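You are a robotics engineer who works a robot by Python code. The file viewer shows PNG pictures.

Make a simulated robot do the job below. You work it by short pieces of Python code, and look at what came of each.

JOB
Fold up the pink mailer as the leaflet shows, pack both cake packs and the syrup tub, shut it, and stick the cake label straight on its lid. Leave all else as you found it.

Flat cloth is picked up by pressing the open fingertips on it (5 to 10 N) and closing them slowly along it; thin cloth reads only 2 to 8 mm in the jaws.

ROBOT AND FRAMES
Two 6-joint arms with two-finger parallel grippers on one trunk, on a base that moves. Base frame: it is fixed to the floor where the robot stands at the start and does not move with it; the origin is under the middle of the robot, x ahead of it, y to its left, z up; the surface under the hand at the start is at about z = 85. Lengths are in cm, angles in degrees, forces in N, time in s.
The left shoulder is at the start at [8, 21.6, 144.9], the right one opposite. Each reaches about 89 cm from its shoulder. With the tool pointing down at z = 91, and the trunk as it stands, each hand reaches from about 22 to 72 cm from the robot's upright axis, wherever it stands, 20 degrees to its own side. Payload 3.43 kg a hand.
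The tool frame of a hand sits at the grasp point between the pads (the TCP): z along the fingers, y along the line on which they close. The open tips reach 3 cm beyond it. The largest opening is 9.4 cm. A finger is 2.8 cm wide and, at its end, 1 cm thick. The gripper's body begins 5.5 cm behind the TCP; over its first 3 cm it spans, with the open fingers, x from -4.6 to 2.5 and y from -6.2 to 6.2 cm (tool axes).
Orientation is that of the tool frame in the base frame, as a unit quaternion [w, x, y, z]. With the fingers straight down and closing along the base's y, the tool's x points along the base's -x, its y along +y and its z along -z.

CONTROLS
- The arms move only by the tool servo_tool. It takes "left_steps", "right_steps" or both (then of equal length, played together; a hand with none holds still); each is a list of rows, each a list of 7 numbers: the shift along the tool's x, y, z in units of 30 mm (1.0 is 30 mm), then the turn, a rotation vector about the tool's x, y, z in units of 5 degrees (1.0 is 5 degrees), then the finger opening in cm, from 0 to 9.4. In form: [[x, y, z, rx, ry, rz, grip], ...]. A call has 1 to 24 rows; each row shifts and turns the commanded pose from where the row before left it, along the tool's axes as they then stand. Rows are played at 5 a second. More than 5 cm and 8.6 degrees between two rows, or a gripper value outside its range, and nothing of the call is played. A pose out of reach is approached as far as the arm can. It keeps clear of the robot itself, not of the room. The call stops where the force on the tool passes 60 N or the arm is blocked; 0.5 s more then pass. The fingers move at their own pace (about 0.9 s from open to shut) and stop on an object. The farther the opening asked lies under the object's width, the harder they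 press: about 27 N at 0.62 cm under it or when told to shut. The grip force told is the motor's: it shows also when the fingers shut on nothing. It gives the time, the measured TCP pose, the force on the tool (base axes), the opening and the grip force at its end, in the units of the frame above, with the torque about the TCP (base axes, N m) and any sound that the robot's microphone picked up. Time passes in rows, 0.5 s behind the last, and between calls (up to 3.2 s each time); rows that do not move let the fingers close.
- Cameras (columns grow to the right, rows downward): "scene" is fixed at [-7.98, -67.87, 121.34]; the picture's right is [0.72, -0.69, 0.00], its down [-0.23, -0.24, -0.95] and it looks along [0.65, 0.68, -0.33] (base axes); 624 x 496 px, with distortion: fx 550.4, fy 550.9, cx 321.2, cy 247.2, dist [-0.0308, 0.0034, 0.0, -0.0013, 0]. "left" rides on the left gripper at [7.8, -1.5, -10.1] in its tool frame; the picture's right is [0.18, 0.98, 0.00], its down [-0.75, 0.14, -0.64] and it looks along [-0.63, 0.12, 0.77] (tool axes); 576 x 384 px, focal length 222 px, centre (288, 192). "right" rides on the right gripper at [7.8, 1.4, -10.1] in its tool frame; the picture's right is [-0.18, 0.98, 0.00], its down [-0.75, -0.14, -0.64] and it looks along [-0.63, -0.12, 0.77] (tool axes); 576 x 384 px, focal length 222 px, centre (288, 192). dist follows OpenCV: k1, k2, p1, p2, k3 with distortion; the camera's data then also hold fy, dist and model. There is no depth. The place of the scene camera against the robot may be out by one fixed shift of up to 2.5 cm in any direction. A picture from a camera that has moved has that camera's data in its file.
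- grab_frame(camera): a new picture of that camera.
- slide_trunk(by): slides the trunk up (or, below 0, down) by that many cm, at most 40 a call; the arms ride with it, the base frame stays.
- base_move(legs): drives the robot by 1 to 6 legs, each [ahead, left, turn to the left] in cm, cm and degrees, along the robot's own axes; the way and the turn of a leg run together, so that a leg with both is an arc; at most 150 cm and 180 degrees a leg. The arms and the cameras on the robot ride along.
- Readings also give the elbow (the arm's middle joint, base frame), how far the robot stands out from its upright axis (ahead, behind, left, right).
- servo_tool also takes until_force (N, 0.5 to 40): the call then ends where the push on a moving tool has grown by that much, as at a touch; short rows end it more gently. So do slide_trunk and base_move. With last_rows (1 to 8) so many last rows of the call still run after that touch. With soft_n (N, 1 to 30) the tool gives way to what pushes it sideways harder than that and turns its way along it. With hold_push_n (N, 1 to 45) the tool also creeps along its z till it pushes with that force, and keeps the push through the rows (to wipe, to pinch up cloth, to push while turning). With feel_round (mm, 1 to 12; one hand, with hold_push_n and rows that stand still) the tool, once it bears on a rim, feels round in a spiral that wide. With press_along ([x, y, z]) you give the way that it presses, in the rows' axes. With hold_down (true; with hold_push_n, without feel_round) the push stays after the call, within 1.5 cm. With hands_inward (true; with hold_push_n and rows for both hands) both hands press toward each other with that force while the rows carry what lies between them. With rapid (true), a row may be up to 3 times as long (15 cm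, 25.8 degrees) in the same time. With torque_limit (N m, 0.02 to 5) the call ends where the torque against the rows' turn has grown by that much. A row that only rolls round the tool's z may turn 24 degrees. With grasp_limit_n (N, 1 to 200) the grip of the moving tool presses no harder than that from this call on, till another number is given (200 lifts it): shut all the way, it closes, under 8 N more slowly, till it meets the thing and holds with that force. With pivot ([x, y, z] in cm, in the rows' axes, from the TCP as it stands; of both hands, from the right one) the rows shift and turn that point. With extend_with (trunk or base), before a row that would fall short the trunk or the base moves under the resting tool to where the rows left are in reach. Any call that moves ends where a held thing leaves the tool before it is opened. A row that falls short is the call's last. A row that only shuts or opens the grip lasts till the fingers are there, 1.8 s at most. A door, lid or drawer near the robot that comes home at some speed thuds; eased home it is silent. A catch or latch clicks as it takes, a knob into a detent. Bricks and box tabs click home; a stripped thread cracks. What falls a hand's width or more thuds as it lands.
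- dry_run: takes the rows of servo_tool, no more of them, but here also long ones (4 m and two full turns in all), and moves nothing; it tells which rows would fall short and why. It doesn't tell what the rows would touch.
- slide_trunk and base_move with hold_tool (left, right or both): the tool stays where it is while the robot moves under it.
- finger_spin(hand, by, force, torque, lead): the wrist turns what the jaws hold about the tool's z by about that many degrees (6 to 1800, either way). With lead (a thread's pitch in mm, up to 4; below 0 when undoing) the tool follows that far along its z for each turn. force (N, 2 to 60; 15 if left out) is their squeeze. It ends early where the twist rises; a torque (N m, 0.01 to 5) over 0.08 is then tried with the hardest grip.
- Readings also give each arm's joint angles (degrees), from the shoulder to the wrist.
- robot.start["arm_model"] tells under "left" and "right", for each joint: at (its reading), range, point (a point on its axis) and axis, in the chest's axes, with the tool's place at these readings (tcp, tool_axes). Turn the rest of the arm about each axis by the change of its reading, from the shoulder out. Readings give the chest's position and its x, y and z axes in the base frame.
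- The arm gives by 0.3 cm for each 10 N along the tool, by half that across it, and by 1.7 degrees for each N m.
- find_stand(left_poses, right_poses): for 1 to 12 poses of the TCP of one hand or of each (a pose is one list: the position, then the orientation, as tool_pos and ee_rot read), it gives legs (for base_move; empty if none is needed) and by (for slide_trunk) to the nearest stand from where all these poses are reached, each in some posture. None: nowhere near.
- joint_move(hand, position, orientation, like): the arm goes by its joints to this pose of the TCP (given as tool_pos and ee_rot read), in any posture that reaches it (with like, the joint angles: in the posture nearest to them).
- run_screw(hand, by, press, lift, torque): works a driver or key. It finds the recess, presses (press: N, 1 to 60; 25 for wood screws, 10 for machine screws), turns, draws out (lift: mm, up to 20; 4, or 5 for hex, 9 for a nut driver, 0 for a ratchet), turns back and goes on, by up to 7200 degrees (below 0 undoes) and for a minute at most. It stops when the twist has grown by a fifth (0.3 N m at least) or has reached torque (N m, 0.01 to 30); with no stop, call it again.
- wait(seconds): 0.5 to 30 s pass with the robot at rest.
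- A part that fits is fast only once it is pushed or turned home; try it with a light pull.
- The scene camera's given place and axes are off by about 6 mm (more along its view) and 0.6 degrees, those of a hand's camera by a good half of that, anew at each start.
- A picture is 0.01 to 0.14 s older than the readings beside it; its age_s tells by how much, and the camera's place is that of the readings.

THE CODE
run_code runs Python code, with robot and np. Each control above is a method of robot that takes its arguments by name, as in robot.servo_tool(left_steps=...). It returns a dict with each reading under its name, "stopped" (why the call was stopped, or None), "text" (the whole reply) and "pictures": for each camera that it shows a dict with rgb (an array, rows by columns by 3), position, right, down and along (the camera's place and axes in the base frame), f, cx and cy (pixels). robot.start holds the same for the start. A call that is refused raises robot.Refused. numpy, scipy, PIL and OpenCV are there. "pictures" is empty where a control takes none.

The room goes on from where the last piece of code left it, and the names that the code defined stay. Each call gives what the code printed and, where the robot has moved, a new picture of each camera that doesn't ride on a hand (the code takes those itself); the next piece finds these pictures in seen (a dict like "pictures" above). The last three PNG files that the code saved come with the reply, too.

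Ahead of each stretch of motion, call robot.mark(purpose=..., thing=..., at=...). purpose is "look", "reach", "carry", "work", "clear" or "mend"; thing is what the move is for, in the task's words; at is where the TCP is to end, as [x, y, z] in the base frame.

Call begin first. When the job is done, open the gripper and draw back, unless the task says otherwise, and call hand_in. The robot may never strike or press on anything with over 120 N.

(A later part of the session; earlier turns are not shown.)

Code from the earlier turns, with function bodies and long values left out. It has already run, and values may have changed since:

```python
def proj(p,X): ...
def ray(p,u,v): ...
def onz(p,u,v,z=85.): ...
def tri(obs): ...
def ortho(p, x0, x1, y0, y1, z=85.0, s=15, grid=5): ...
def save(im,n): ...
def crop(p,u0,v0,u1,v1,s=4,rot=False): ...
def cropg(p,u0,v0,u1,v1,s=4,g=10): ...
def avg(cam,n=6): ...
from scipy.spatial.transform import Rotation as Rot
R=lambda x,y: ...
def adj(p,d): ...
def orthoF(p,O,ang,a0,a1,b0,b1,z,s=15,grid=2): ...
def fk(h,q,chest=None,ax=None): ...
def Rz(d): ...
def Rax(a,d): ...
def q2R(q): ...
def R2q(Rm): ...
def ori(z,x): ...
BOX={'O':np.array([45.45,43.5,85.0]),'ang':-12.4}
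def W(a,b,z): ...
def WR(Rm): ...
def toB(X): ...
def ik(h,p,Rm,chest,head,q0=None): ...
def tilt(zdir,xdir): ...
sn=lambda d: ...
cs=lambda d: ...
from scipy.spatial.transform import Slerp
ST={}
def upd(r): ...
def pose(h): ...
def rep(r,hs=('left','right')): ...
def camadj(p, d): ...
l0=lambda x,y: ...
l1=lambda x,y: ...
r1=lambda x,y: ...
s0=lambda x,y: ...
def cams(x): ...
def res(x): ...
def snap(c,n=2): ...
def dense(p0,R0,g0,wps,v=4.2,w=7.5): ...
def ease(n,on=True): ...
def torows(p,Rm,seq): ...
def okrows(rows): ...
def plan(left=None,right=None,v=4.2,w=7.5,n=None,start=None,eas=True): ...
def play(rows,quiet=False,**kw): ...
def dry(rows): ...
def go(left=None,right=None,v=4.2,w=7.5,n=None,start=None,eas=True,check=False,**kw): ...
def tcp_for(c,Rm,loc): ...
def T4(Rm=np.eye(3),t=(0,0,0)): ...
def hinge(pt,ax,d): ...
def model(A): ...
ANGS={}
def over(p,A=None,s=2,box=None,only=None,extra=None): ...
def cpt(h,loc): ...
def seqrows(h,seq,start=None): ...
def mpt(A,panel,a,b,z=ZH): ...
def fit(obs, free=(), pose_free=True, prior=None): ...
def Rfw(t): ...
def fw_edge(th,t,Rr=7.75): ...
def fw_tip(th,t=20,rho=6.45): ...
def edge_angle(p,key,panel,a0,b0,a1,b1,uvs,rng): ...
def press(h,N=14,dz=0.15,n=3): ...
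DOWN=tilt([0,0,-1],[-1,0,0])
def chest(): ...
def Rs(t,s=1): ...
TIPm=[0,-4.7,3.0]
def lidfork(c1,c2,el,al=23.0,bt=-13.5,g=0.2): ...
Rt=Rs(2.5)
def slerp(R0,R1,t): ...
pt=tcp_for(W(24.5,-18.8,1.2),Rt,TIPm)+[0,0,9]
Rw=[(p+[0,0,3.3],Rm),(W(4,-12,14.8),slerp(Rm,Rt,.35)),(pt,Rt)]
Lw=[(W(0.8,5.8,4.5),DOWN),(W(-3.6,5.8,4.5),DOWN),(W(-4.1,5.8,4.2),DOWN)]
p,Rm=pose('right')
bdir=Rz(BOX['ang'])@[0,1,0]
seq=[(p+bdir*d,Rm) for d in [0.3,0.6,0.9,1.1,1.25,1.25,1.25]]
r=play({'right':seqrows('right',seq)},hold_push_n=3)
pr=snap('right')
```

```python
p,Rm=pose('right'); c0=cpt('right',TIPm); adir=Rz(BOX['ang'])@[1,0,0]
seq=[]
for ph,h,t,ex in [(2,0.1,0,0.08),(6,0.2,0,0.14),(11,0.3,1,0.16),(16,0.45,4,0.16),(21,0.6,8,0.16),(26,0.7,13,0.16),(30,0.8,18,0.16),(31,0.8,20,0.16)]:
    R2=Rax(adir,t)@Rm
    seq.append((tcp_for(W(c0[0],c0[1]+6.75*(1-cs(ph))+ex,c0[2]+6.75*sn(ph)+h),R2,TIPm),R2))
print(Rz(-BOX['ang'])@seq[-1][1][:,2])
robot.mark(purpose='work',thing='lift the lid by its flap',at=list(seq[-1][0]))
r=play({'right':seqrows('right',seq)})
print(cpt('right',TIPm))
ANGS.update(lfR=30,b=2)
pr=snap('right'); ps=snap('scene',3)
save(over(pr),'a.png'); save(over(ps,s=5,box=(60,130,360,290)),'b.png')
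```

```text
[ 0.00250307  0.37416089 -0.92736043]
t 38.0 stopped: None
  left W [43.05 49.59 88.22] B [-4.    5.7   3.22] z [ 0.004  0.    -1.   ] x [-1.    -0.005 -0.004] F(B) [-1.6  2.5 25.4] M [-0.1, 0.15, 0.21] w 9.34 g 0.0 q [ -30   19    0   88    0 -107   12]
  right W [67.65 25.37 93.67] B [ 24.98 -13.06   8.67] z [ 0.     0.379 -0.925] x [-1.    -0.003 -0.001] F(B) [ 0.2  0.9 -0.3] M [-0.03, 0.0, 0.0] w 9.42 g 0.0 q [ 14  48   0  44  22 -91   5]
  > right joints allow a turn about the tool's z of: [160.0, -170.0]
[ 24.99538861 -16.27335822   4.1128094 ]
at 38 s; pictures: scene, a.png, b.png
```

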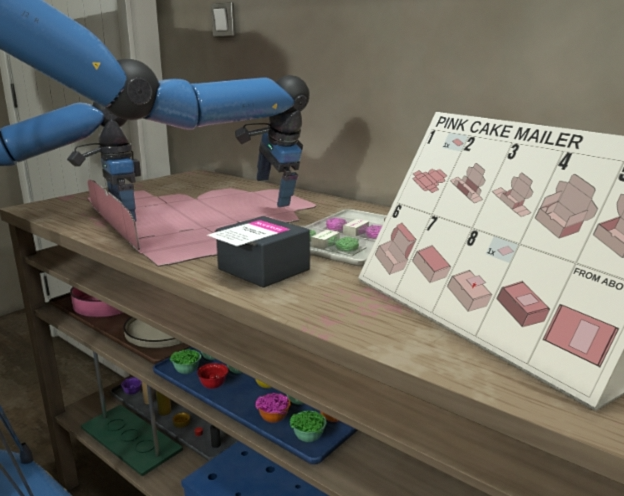

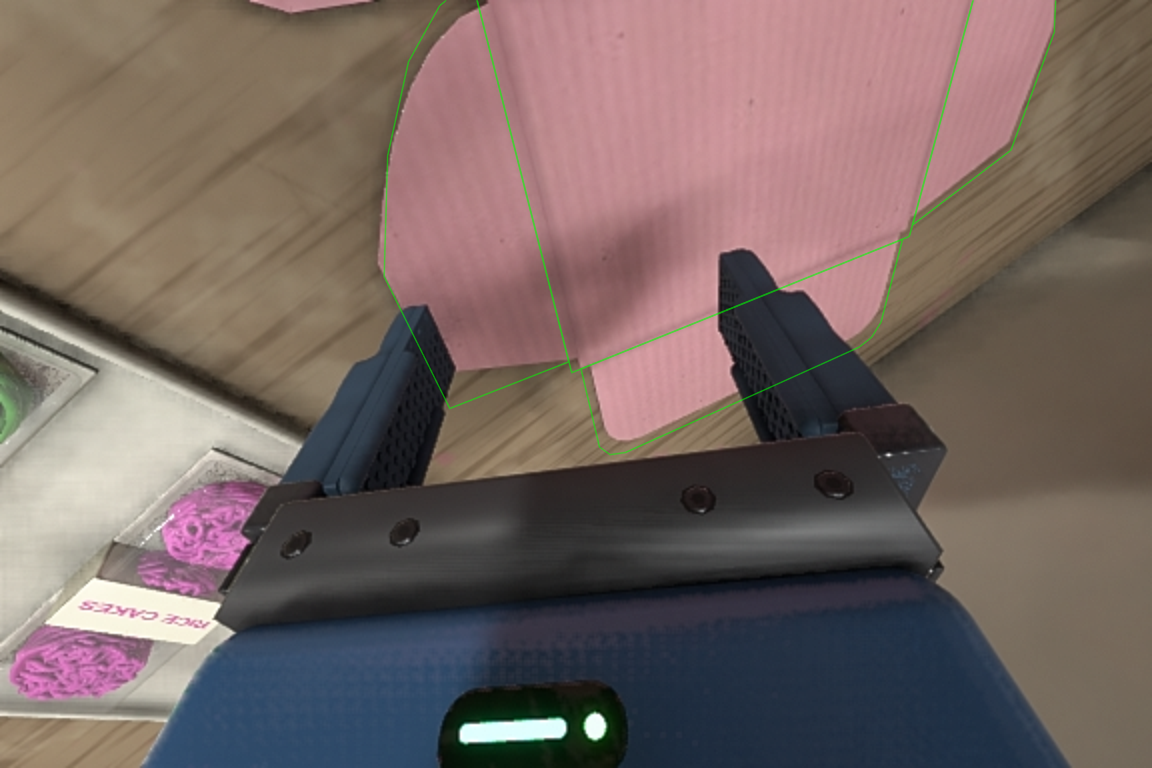

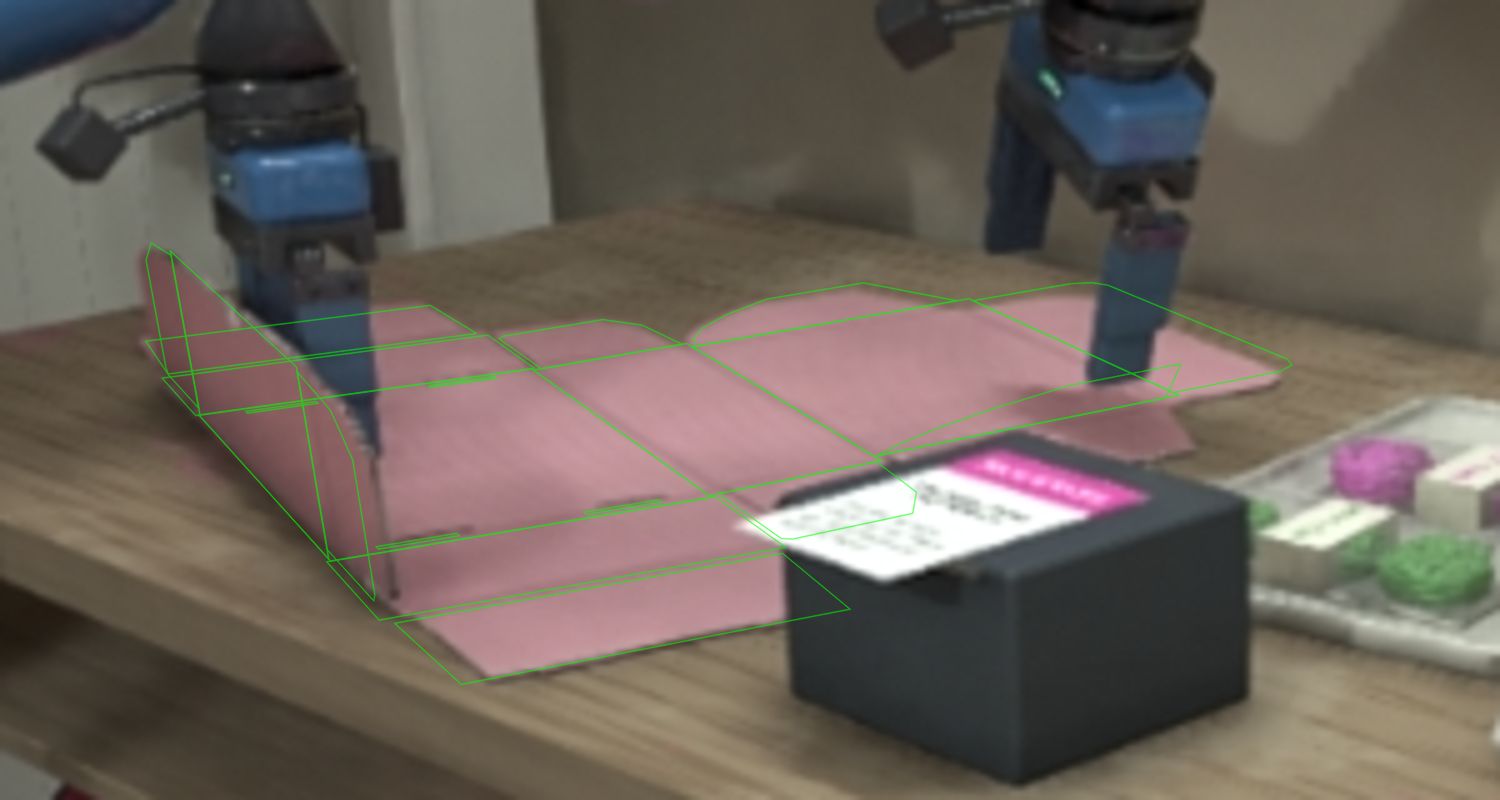

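```python
ANGS.update(lfR=0,b=0); pl=snap('left')
fit([(pr,'lfR',22.75,-18.05,378/2,263/2),(pr,'l',31.3,-11.28,581/2,368/2),(pr,'l',31.3,11.28,905/2,236/2),(pr,'lfL',28.2,18.05,1009/2,146/2),(pr,'l',16,-11.28,487/2,6/2),(pr,'beR',13.95,-19.45,250/2,1/2),(pr,'beR',15.25,-17,291/2,12/2),
(ps,'iR',-7.32,-28.3,60+487/5,130+679/5)],[])
save(over(pr),'a.png'); save(over(pl),'b.png')
```

```text
O [46.26 43.19 85.  ] ang -10.46 {} res [  2.2   2.6  -0.4   0.5  -0.2  -2.1  -2.    0.2   0.8  -0.6 -40.5 -10.8
   1.6   3.7   0.7  -0. ]
at 38 s; pictures: a.png, b.png
```

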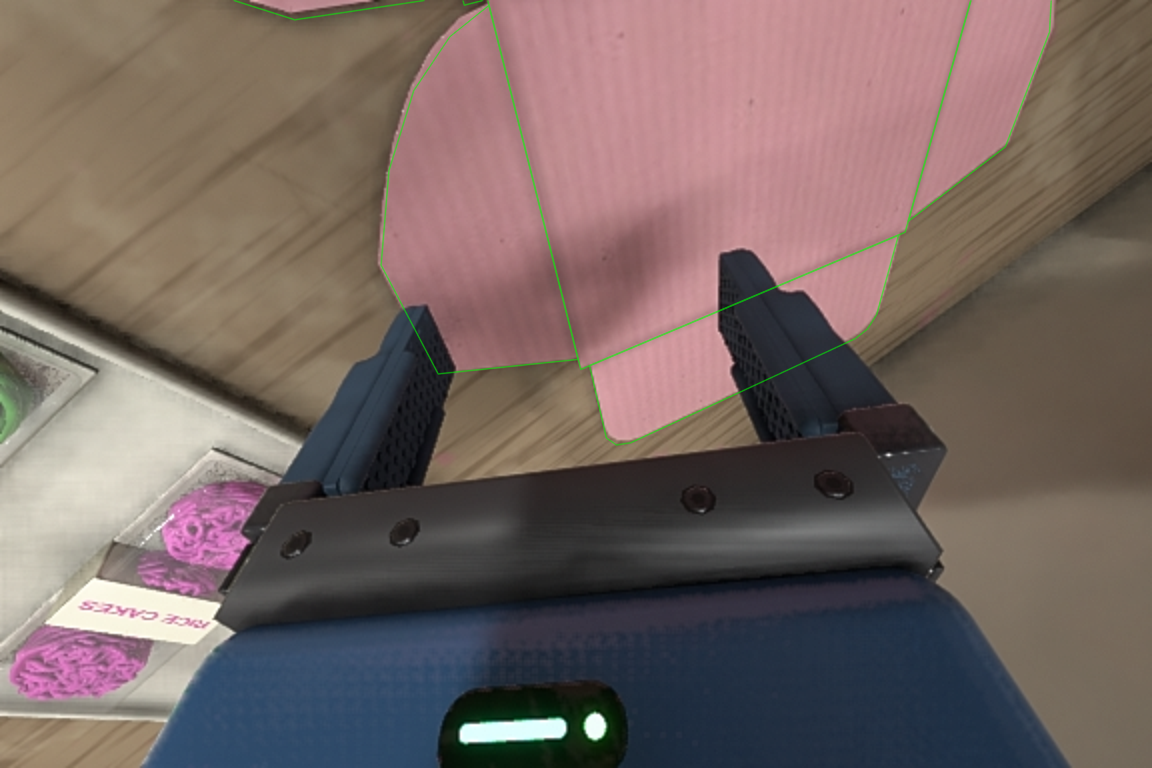

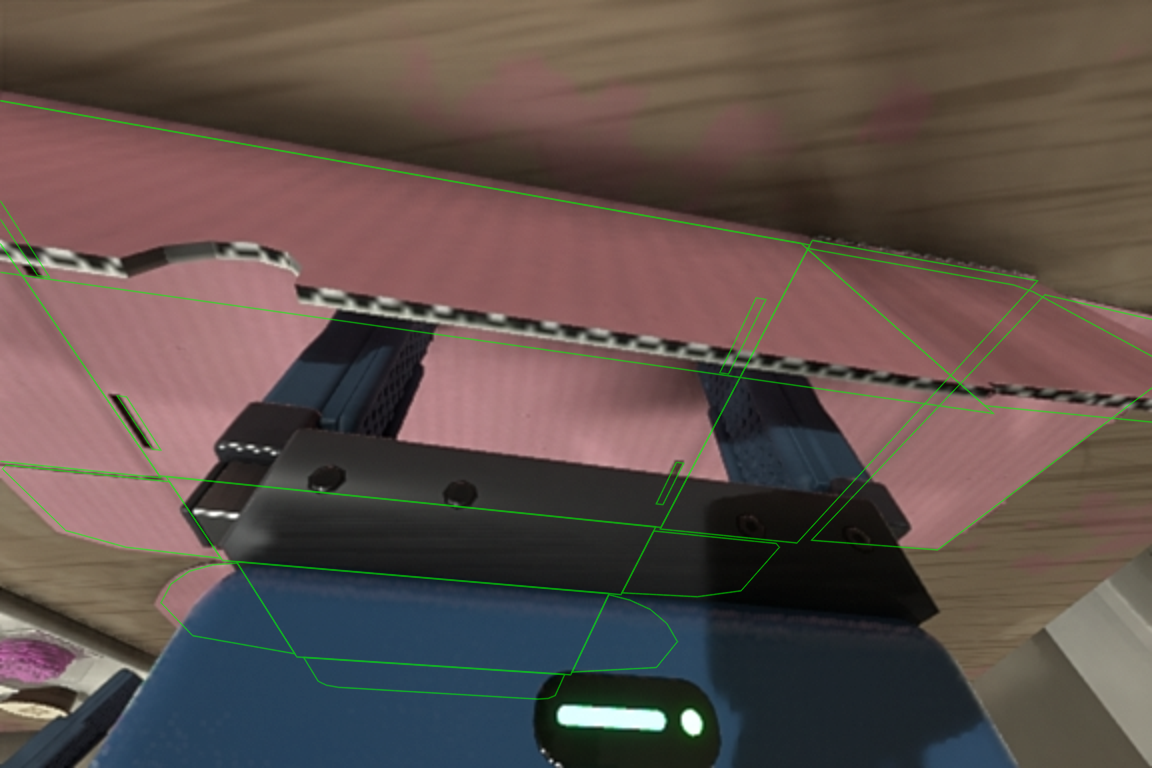

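```python
fit([(pr,'lfR',22.9,-18.05,378/2,263/2),(pr,'l',31.3,-11.28,581/2,368/2),(pr,'l',31.3,11.28,905/2,236/2),(pr,'lfL',28.2,18.05,1009/2,146/2),(pr,'l',16,-11.28,487/2,6/2),
(pl,'base',2.65,-11.68,113/2,395/2),(pl,'base',5.9,-11.68,150/2,447/2),(pl,'base',2.65,11.68,679/2,461/2),(pl,'base',5.9,11.68,660/2,503/2),(pl,'iL',7.32,28.3,936/2,550/2),(pl,'oL',-8.05,20.2,1040/2,279/2),(pl,'base',-7.9,12.2,812/2,241/2)],[])
def held_start(h,N): p,Rm=pose(h); return {h:(p+Rm[:,2]*(0.03*N+0.1),Rm)}
DOWN=tilt([0,0,-1],[-1,0,0]); PL=tilt([0,0,-1],[0,1,0])
p,Rm=pose('left')
Lw=[(W(-3.6,5.6,8),Rm,8),(W(-4.5,5.5,12.3),slerp(Rm,PL,.3),4),(W(-8.0,5,12.2),slerp(Rm,PL,.95),3.5),(W(-8.1,5,9.5),PL,3.5),(W(-8.1,5,4.6),PL,3.5)]
Rw=[(tcp_for(W(24.3,-20,4.2),Rs(40),TIPm),Rs(40),9.4),(tcp_for(W(24,-20.6,2.4),Rs(56),TIPm),Rs(56),9.4)]
rows,seq=plan(Lw,Rw,start=held_start('left',25)); r=dry(rows)
for a in seq['left']: print(toB(a[0]).round(1),round(a[2],1),(Rz(-BOX['ang'])@a[1][:,0]).round(2))
```

```text
O [46.15 43.21 85.  ] ang -10.63 {} res [ 1.3  2.7 -1.4 -0.2 -0.6 -2.5 -2.3 -0.2 -0.7 -3.3  3.1 -1.   2.1  0.
  0.5  0.1 -0.4 -0.1  0.6 -0.4 -0.4 -0.1 -2.6  0.2]
DRY 16 left hand would fall short: row 3, 4, 5, 8, 11 (row 3: joint 5 at its end (1 is at the shoulder); short by 1.5 cm and 6.0 degrees; another posture of the arm reaches the last pose; with extend_with the robot looks for a place from which the rows are in reach)
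right hand would fall short: row 13, 14 (row 13: the arm is stretched; short by 0.3 cm and 2.0 degrees; the last pose is in reach with the trunk moved by -5.0 cm; with extend_with the robot looks for a place from which the rows are in reach)
[-3.9  5.6  5.1] 8.8 [-1.    0.01 -0.  ]
[-3.6  5.6  8.3] 7.8 [-1.    0.04 -0.  ]
[-3.7  5.6 10.1] 6.7 [-0.99  0.16 -0.  ]
[-4.   5.6 11.5] 5.6 [-0.96  0.29 -0.  ]
[-4.4  5.5 12.2] 4.5 [-0.91  0.41 -0.  ]
[-4.7  5.5 12.3] 4.0 [-0.85  0.52 -0.  ]
[-5.1  5.4 12.3] 3.9 [-0.78  0.63 -0.  ]
[-5.6  5.3 12.3] 3.8 [-0.69  0.72 -0.  ]
[-6.1  5.3 12.3] 3.8 [-0.59  0.8  -0.  ]
[-6.7  5.2 12.3] 3.7 [-0.49  0.87 -0.  ]
[-7.2  5.1 12.3] 3.6 [-0.37  0.93 -0.  ]
[-7.6  5.  12.2] 3.6 [-0.25  0.97 -0.  ]
[-7.9  5.  12.2] 3.5 [-0.12  0.99 -0.  ]
[-8.1  5.   9.5] 3.5 [-0.  1. -0.]
[-8.1  5.   6.2] 3.5 [-0.  1.  0.]
[-8.1  5.   4.6] 3.5 [-0.  1.  0.]
at 38 s; pictures: scene
```

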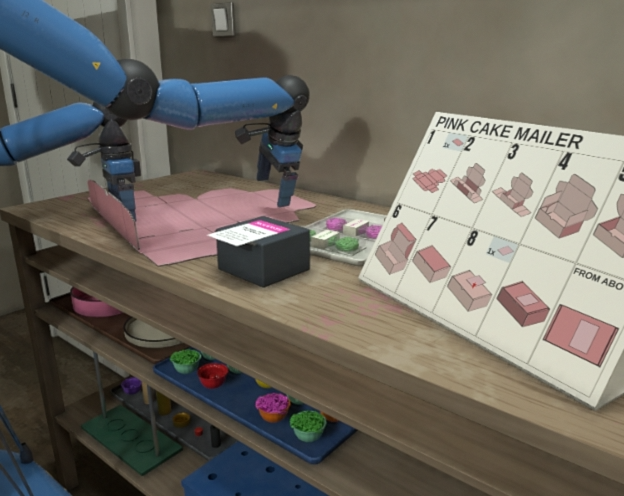

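```python
print(ST['chest position'],ST['trunk travel left (down, up)'])
def fwd(Rm,d): return Rax(Rz(BOX['ang'])@[0,-1,0],d)@Rm
def yaw(Rm,d): return Rz(d)@Rm
p,Rm=pose('left')
Lw=[(W(-3.0,5.6,7.5),fwd(Rm,5),8),(W(-3.8,5.5,12.2),fwd(slerp(Rm,PL,.3),14),4),(W(-7.9,5,12.1),fwd(slerp(Rm,PL,.95),12),3.8),(W(-8.1,5,9.3),fwd(PL,6),3.8),(W(-8.1,5,4.6),PL,3.8)]
Rr1=yaw(Rs(55),-14)
Rw=[(tcp_for(W(24.3,-20,4.2),yaw(Rs(40),-7),TIPm),yaw(Rs(40),-7),9.4),(tcp_for(W(23.8,-20.8,2.4),Rr1,TIPm),Rr1,9.4)]
rows,seq=plan(Lw,Rw,start=held_start('left',25)); r=dry(rows)
if 'short' not in r['text']:
    robot.mark(purpose='reach',thing='mailer front wall',at=list(Lw[-1][0]))
    r=play(rows)
    pr=snap('right'); pl=snap('left'); save(over(pr),'a.png'); save(over(pl),'b.png')
```

```text
[-5.49, 45.87, 136.04] [-69.1, 14.9]
DRY 16 every row is in reach
t 41.6 stopped: None
  left W [39.2  49.67 89.37] B [-8.02  5.07  4.37] z [-0.009  0.005 -1.   ] x [0.006 1.    0.005] F(B) [-1.3  0.5 -0.4] M [-0.01, -0.01, -0.01] w 3.8 g 0.1 q [ -33   14    0   97    0 -112  -75]
  right W [65.94 18.58 92.62] B [ 23.99 -20.56   7.62] z [ 0.191  0.798 -0.572] x [-0.971  0.239  0.009] F(B) [ 0.3  0.1 -0.4] M [0.0, -0.03, -0.01] w 9.42 g 0.1 q [ 30  42   0  42  55 -85  -4]
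  > left joints allow a turn about the tool's z of: [90.0, -240.0]
  > right joints allow a turn about the tool's z of: [170.0, -170.0]
at 42 s; pictures: scene, a.png, b.png
```

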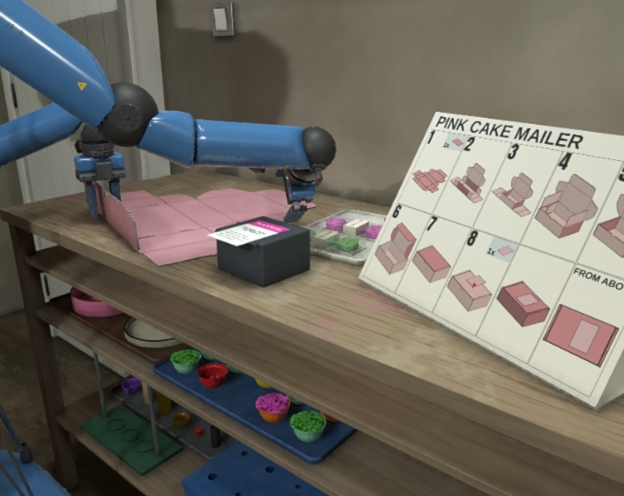

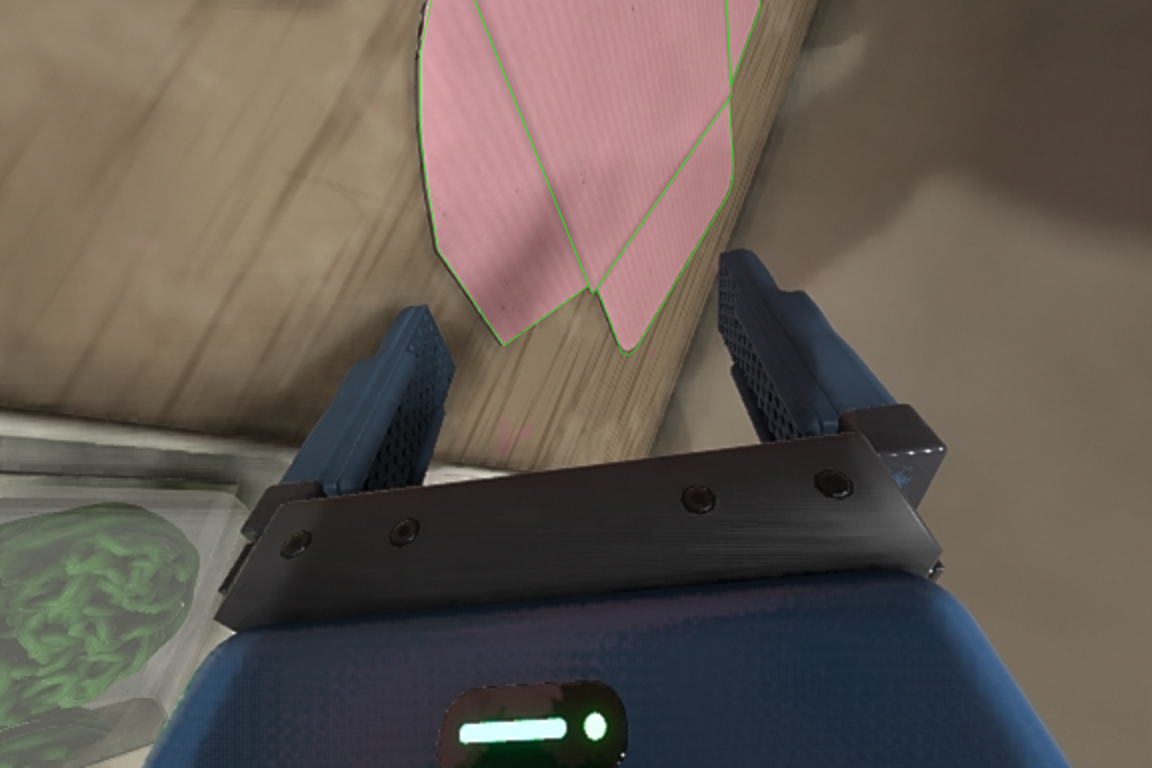

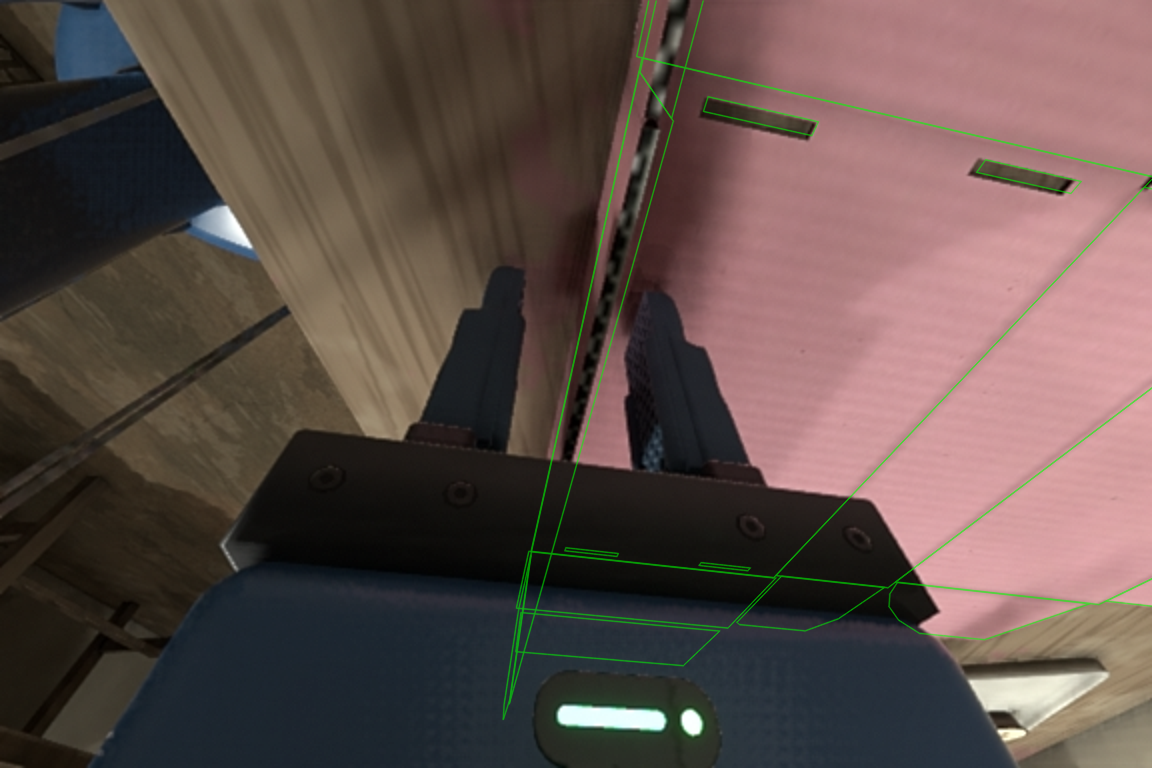

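```python
def axes(): R_=Rz(BOX['ang']); return R_[:,0],R_[:,1]
adir,bdir=axes()
robot.mark(purpose='work',thing='tip the mailer by its front wall',at=list(W(-8,5.8,5.5)))
r=play({'left':[[0,0,0,0,0,0,0.0]]})
LP=pose('left')
def rolled(P,d,b0,lift=0):
    Rr=Rax(axes()[0],d); c=W(0,b0,0); return (c+Rr@(P[0]-c)+[0,0,lift],Rr@P[1])
r=play({'left':seqrows('left',[rolled(LP,d,12.35,l) for d,l in [(-1.5,.05),(-4,.1),(-7,.1),(-9,.1)]])})
pr=snap('right'); pl=snap('left'); ps=snap('scene',3)
save(over(pr),'a.png'); save(over(ps,s=5,box=(60,130,360,290)),'b.png')
```

```text
t 42.3 stopped: None
  left W [39.13 49.69 89.38] B [-8.09  5.07  4.38] z [-0.008  0.006 -1.   ] x [0.002 1.    0.006] F(B) [-0.8 -0.8 -0.1] M [0.03, 0.01, 0.05] w 0.72 g 27.2 q [ -33   14    0   97    0 -112  -75]
  right W [65.95 18.58 92.64] B [ 24.   -20.56   7.64] z [ 0.191  0.798 -0.572] x [-0.971  0.239  0.009] F(B) [-0.2  0.4 -0.7] M [0.03, -0.01, -0.02] w 9.42 g 0.2 q [ 30  42   0  42  55 -85  -4]
  > left joints allow a turn about the tool's z of: [90.0, -240.0]
t 43.5 stopped: None
  left W [39.23 50.56 90.72] B [-8.16  5.95  5.72] z [-0.007 -0.132 -0.991] x [ 0.006  0.991 -0.132] F(B) [-0.6 -2.2  3.4] M [0.64, -0.18, 0.05] w 0.73 g 26.6 q [ -28   13    0  100    8 -112  -77]
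  right W [65.92 18.54 92.64] B [ 23.98 -20.6    7.64] z [ 0.191  0.798 -0.572] x [-0.971  0.239  0.009] F(B) [0.2 0.2 0.8] M [0.0, 0.01, -0.02] w 9.42 g 0.1 q [ 30  42   0  42  55 -85  -4]
  > left joints allow a turn about the tool's z of: [90.0, -240.0]
at 44 s; pictures: scene, a.png, b.png
```

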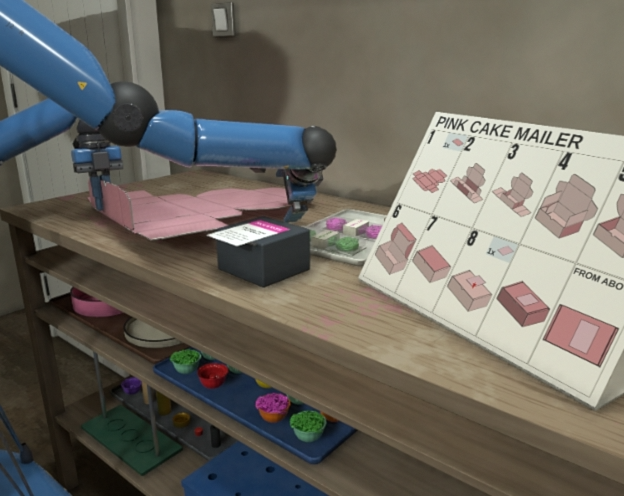

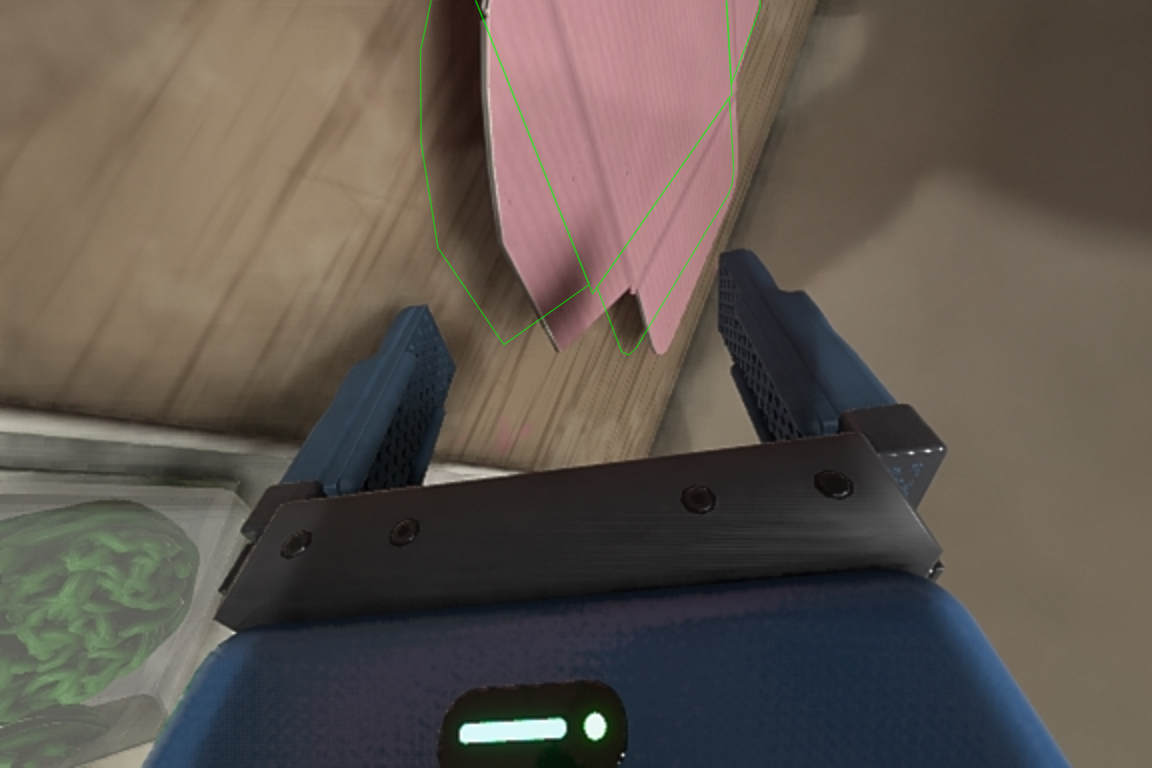

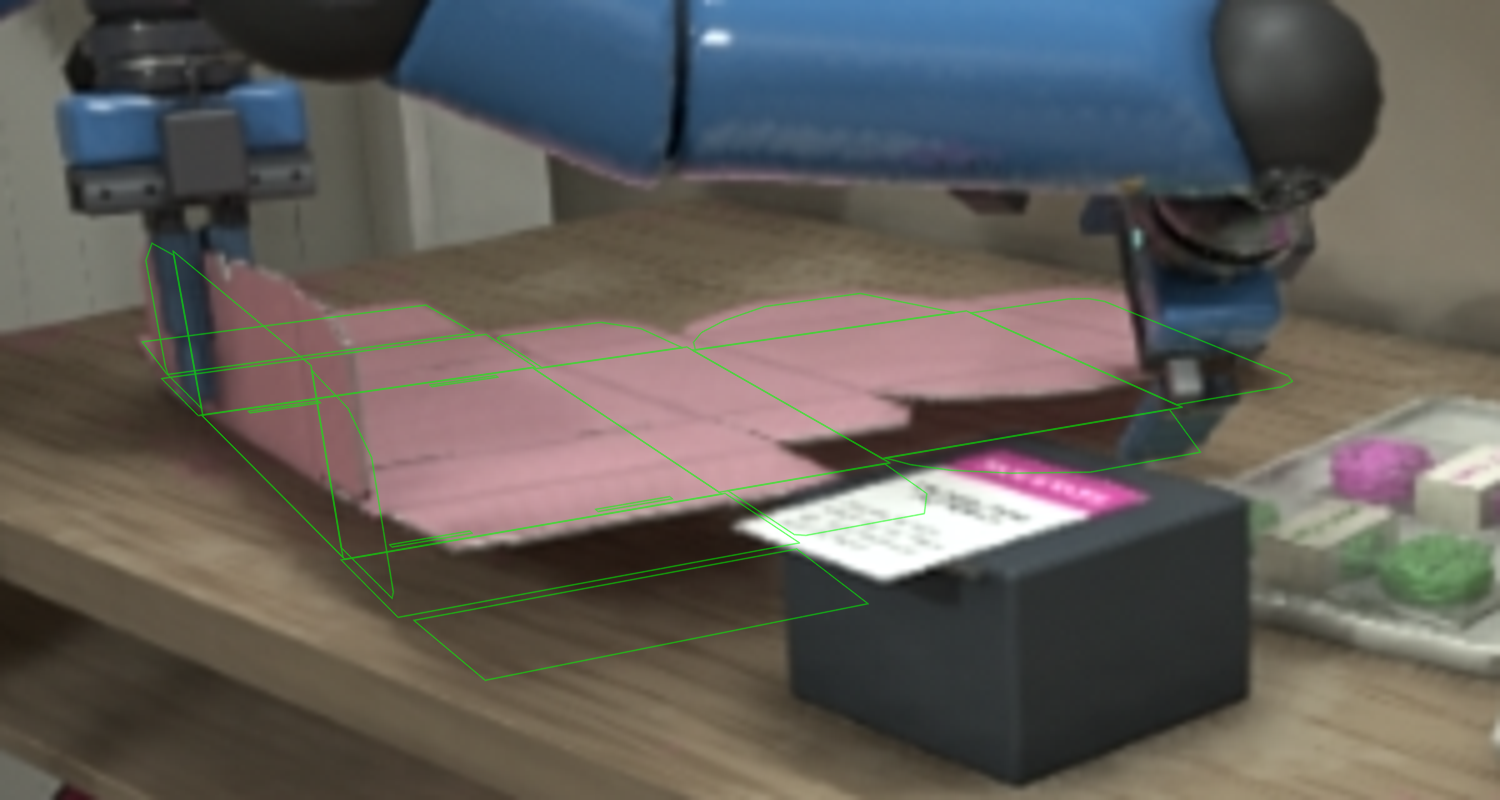

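```python
def onb(p,u,v,b):
    o=toB(p['position']); d=Rz(-BOX['ang'])@ray(p,u,v); return o+d*(b-o[1])/d[1]
def ona(p,u,v,a):
    o=toB(p['position']); d=Rz(-BOX['ang'])@ray(p,u,v); return o+d*(a-o[0])/d[0]
for b in [-18,-17.7,-17.4]: print(onb(pr,503/2,246/2,b).round(2),onb(pr,559/2,351/2,b).round(2))
print(ona(ps,60+452/5,130+548/5,-7.32).round(2))
save(np.hstack([crop(pl,200,0,400,240,4),crop(pr,190,40,390,280,4)]),'a.png')
```

```text
[ 22.24 -18.     3.75] [ 27.63 -18.     3.68]
[ 22.52 -17.7    3.34] [ 28.1  -17.7    3.27]
[ 22.79 -17.4    2.93] [ 28.58 -17.4    2.86]
[ -7.32 -25.87   4.31]
at 44 s; pictures: a.png
```

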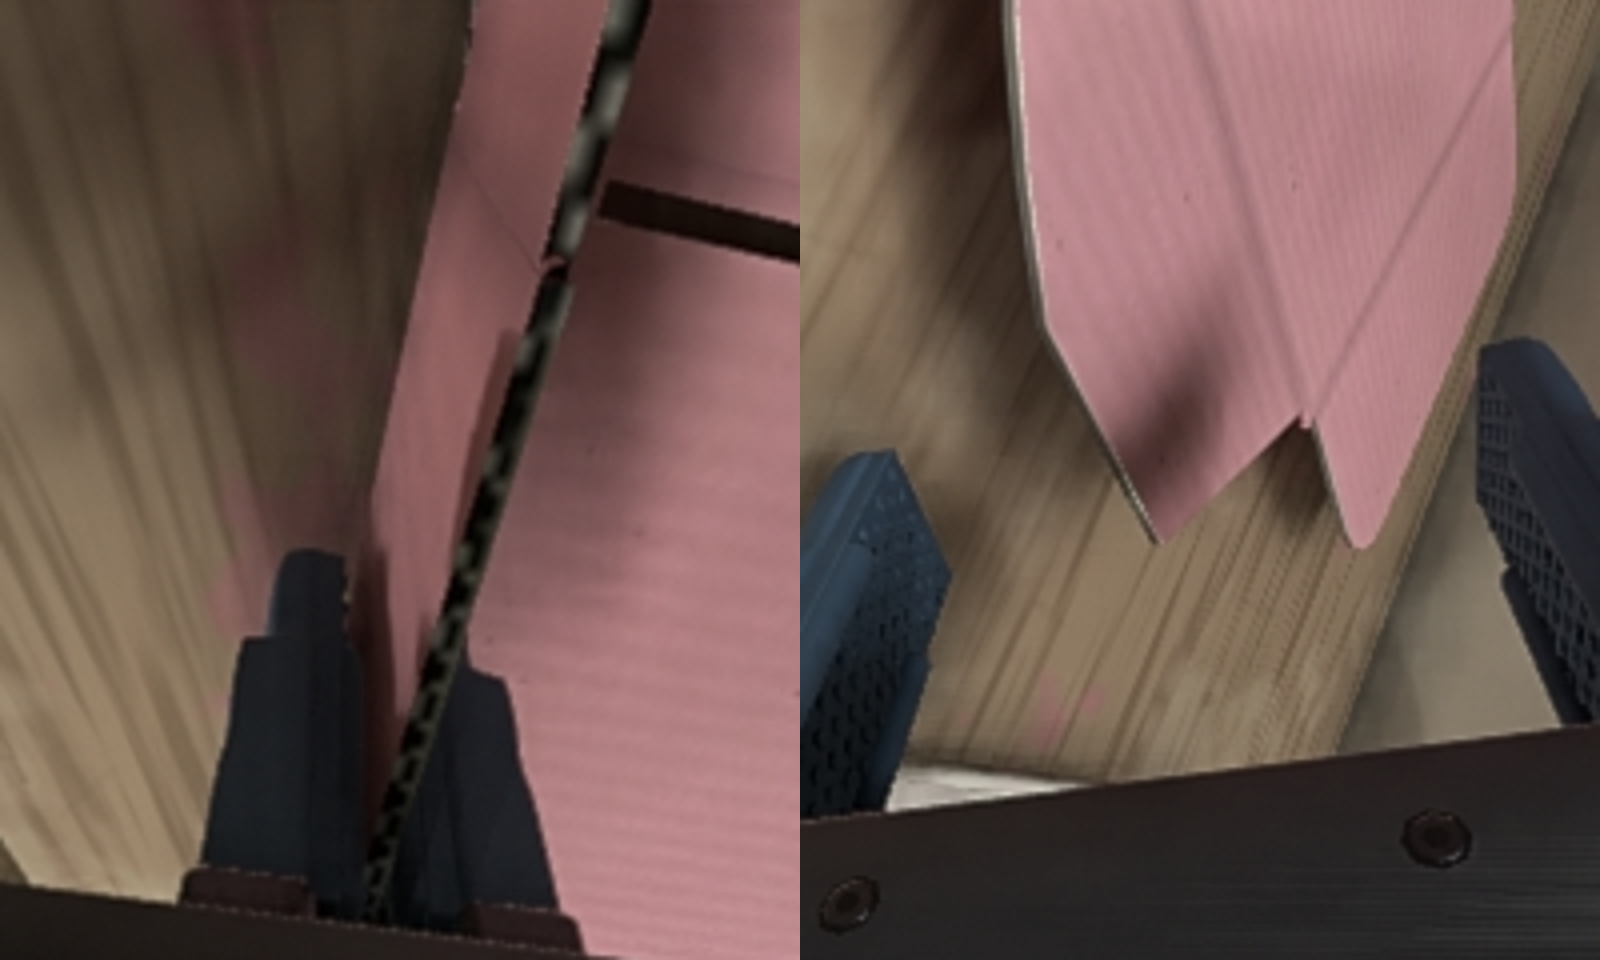

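```python
Rw=[(tcp_for(W(23.8,-18.8,1.8),Rr1,TIPm),Rr1),(tcp_for(W(23.9,-16.5,1.8),Rr1,TIPm),Rr1),(tcp_for(W(23.9,-14.3,2.6),Rr1,TIPm),Rr1)]
r=go(right=Rw,v=2.2,check=True)
if 'short' not in r['text']:
    robot.mark(purpose='reach',thing='lid flap',at=list(Rw[-1][0]))
    r=go(right=Rw,v=2.2); print(cpt('right',TIPm))
    pa=snap('right')
    robot.mark(purpose='work',thing='set the mailer level and hold its base',at=list(W(-6.3,5,3.2)))
    st=rolled(LP,-9,12.35,.1)
    seq=[rolled(LP,d,12.35,l) for d,l in [(-6.5,.1),(-3,.1),(0,0.0)]]
    seq+=[(LP[0],LP[1],2.5),(LP[0]+adir*0.9,LP[1],4.6),(LP[0]+adir*1.7-[0,0,0.5],LP[1],5.4)]
    r=play({'left':seqrows('left',seq,start=st)})
    press('left',25,dz=0.15)
    pr=snap('right'); pl=snap('left')
    save(np.hstack([crop(pa,130,0,430,280,2.5),crop(pr,130,0,430,280,2.5)]),'a.png'); save(over(pl),'b.png')
```

```text
DRY 5 every row is in reach
t 45.0 stopped: None
  left W [39.24 50.55 90.55] B [-8.14  5.94  5.55] z [-0.008 -0.143 -0.99 ] x [-0.014  0.99  -0.143] F(B) [0.3 3.4 1.1] M [0.39, 0.0, 0.62] w 0.72 g 26.6 q [ -28   13    0  100    9 -112  -76]
  right W [67.26 24.72 93.12] B [ 24.16 -14.28   8.12] z [ 0.203  0.791 -0.577] x [-0.969  0.248 -0.001] F(B) [-0.2 -2.9 -1.3] M [-0.11, 0.02, 0.04] w 9.42 g 0.0 q [ 23  38   0  50  55 -82   4]
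  > right joints allow a turn about the tool's z of: [160.0, -170.0]
[ 24.09920971 -14.53545199   2.55026154]
t 47.1 stopped: None
  left W [40.81 49.44 88.93] B [-6.4   5.14  3.93] z [-0.009  0.002 -1.   ] x [0.004 1.    0.002] F(B) [0.  0.5 0.7] M [-0.02, -0.03, -0.01] w 5.47 g 0.5 q [ -32   16    0   93    0 -110  -76]
  right W [67.37 24.93 93.23] B [ 24.23 -14.05   8.23] z [ 0.206  0.794 -0.572] x [-0.968  0.251 -0.001] F(B) [ 0.  -0.7 -0.4] M [0.02, 0.03, 0.02] w 9.42 g 0.1 q [ 23  38   0  50  55 -82   3]
  > left joints allow a turn about the tool's z of: [90.0, -240.0]
t 48.2 stopped: None
  left W [40.73 49.41 88.3 ] B [-6.47  5.09  3.3 ] z [ 0.018  0.003 -1.   ] x [0.004 1.    0.003] F(B) [-2.2  4.8 24.4] M [-0.06, -0.66, 0.01] w 5.38 g 0.0 q [ -32   16    0   93    0 -107  -76]
  > left joints allow a turn about the tool's z of: [90.0, -240.0]
at 48 s; pictures: scene, a.png, b.png
```

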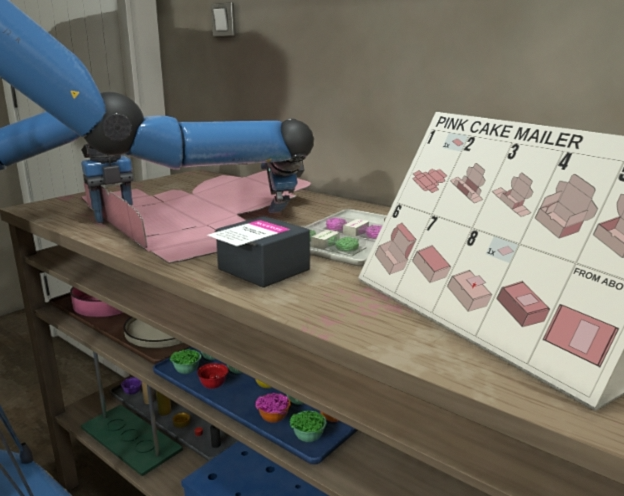

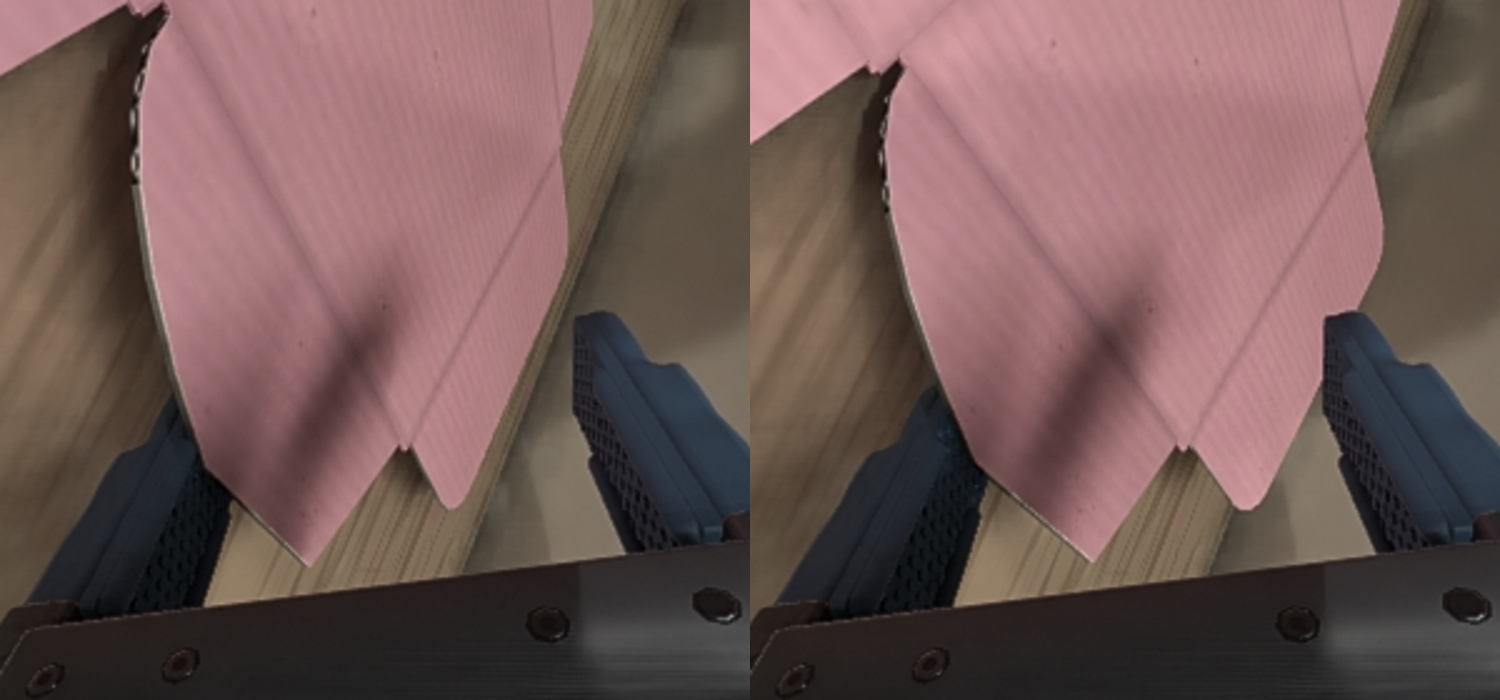

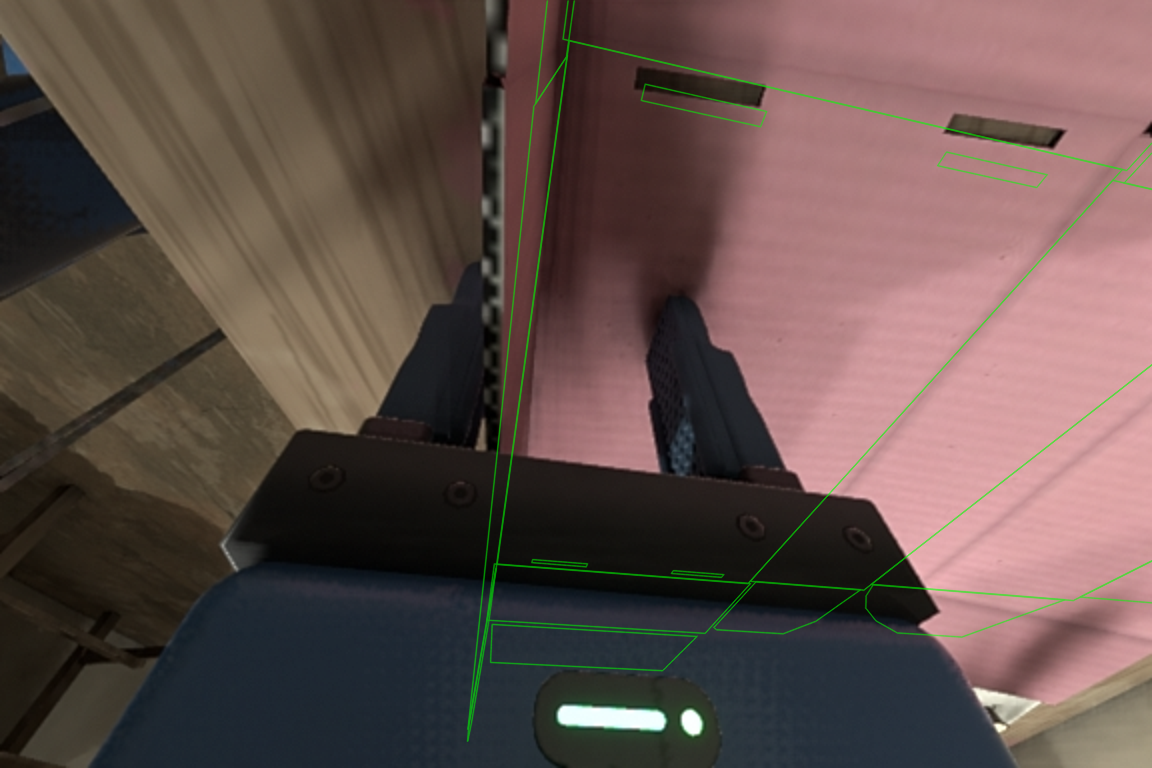

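```python
ps=snap('scene',3)
ANGS.update(b=8,l=3,lfR=5,f=84)
PR=lambda x,y:(130+(x-750)/2.5,y/2.5)
fit([(pl,'base',-5.9,11.68,638/2,78/2),(pl,'base',-2.65,11.68,764/2,97/2),(pl,'base',2.65,11.68,949/2,123/2),(pl,'base',5.9,11.68,1059/2,139/2),
(pr,'lfR',22.9,-18.05,*PR(977,465)),(pr,'lfR',28.2,-18.05,*PR(1093,561)),(pr,'l',31.3,-11.28,*PR(1184,450)),(pr,'l',15.95,-11.28,*PR(902,63)),(pr,'l',31.3,11.28,*PR(1366,137))],['b','l','lfR'])
print(edge_angle(pl,'f','f',-15.75,-12,-15.75,12,[(492/2,150/2),(493/2,400/2)],np.arange(50,100,.5)))
p,Rm=pose('right')
for al in [22.9,24,25.5]: print((Rm.T@(W(*mpt(ANGS,'lfR',al,-18.05))-p)).round(2))
save(over(pr),'a.png'); save(over(pl),'b.png'); save(over(ps,s=5,box=(60,130,360,290)),'c.png')
```

```text
O [46.63 43.79 85.  ] ang -6.95 {'b': np.float64(8.3), 'l': np.float64(1.2), 'lfR': np.float64(14.3)} res [-3.5 -0.8 -3.3 -1.2  0.5 -0.2  0.9 -0.2  1.   3.9 -1.1  2.5 -0.5  2.1
 -0.3  1.8  0.1 -1.4]
(np.float64(87.0), np.float64(2.13))
[-0.48 -4.39  1.23]
[-1.52 -4.05  1.41]
[-2.93 -3.59  1.65]
at 48 s; pictures: a.png, b.png, c.png
```

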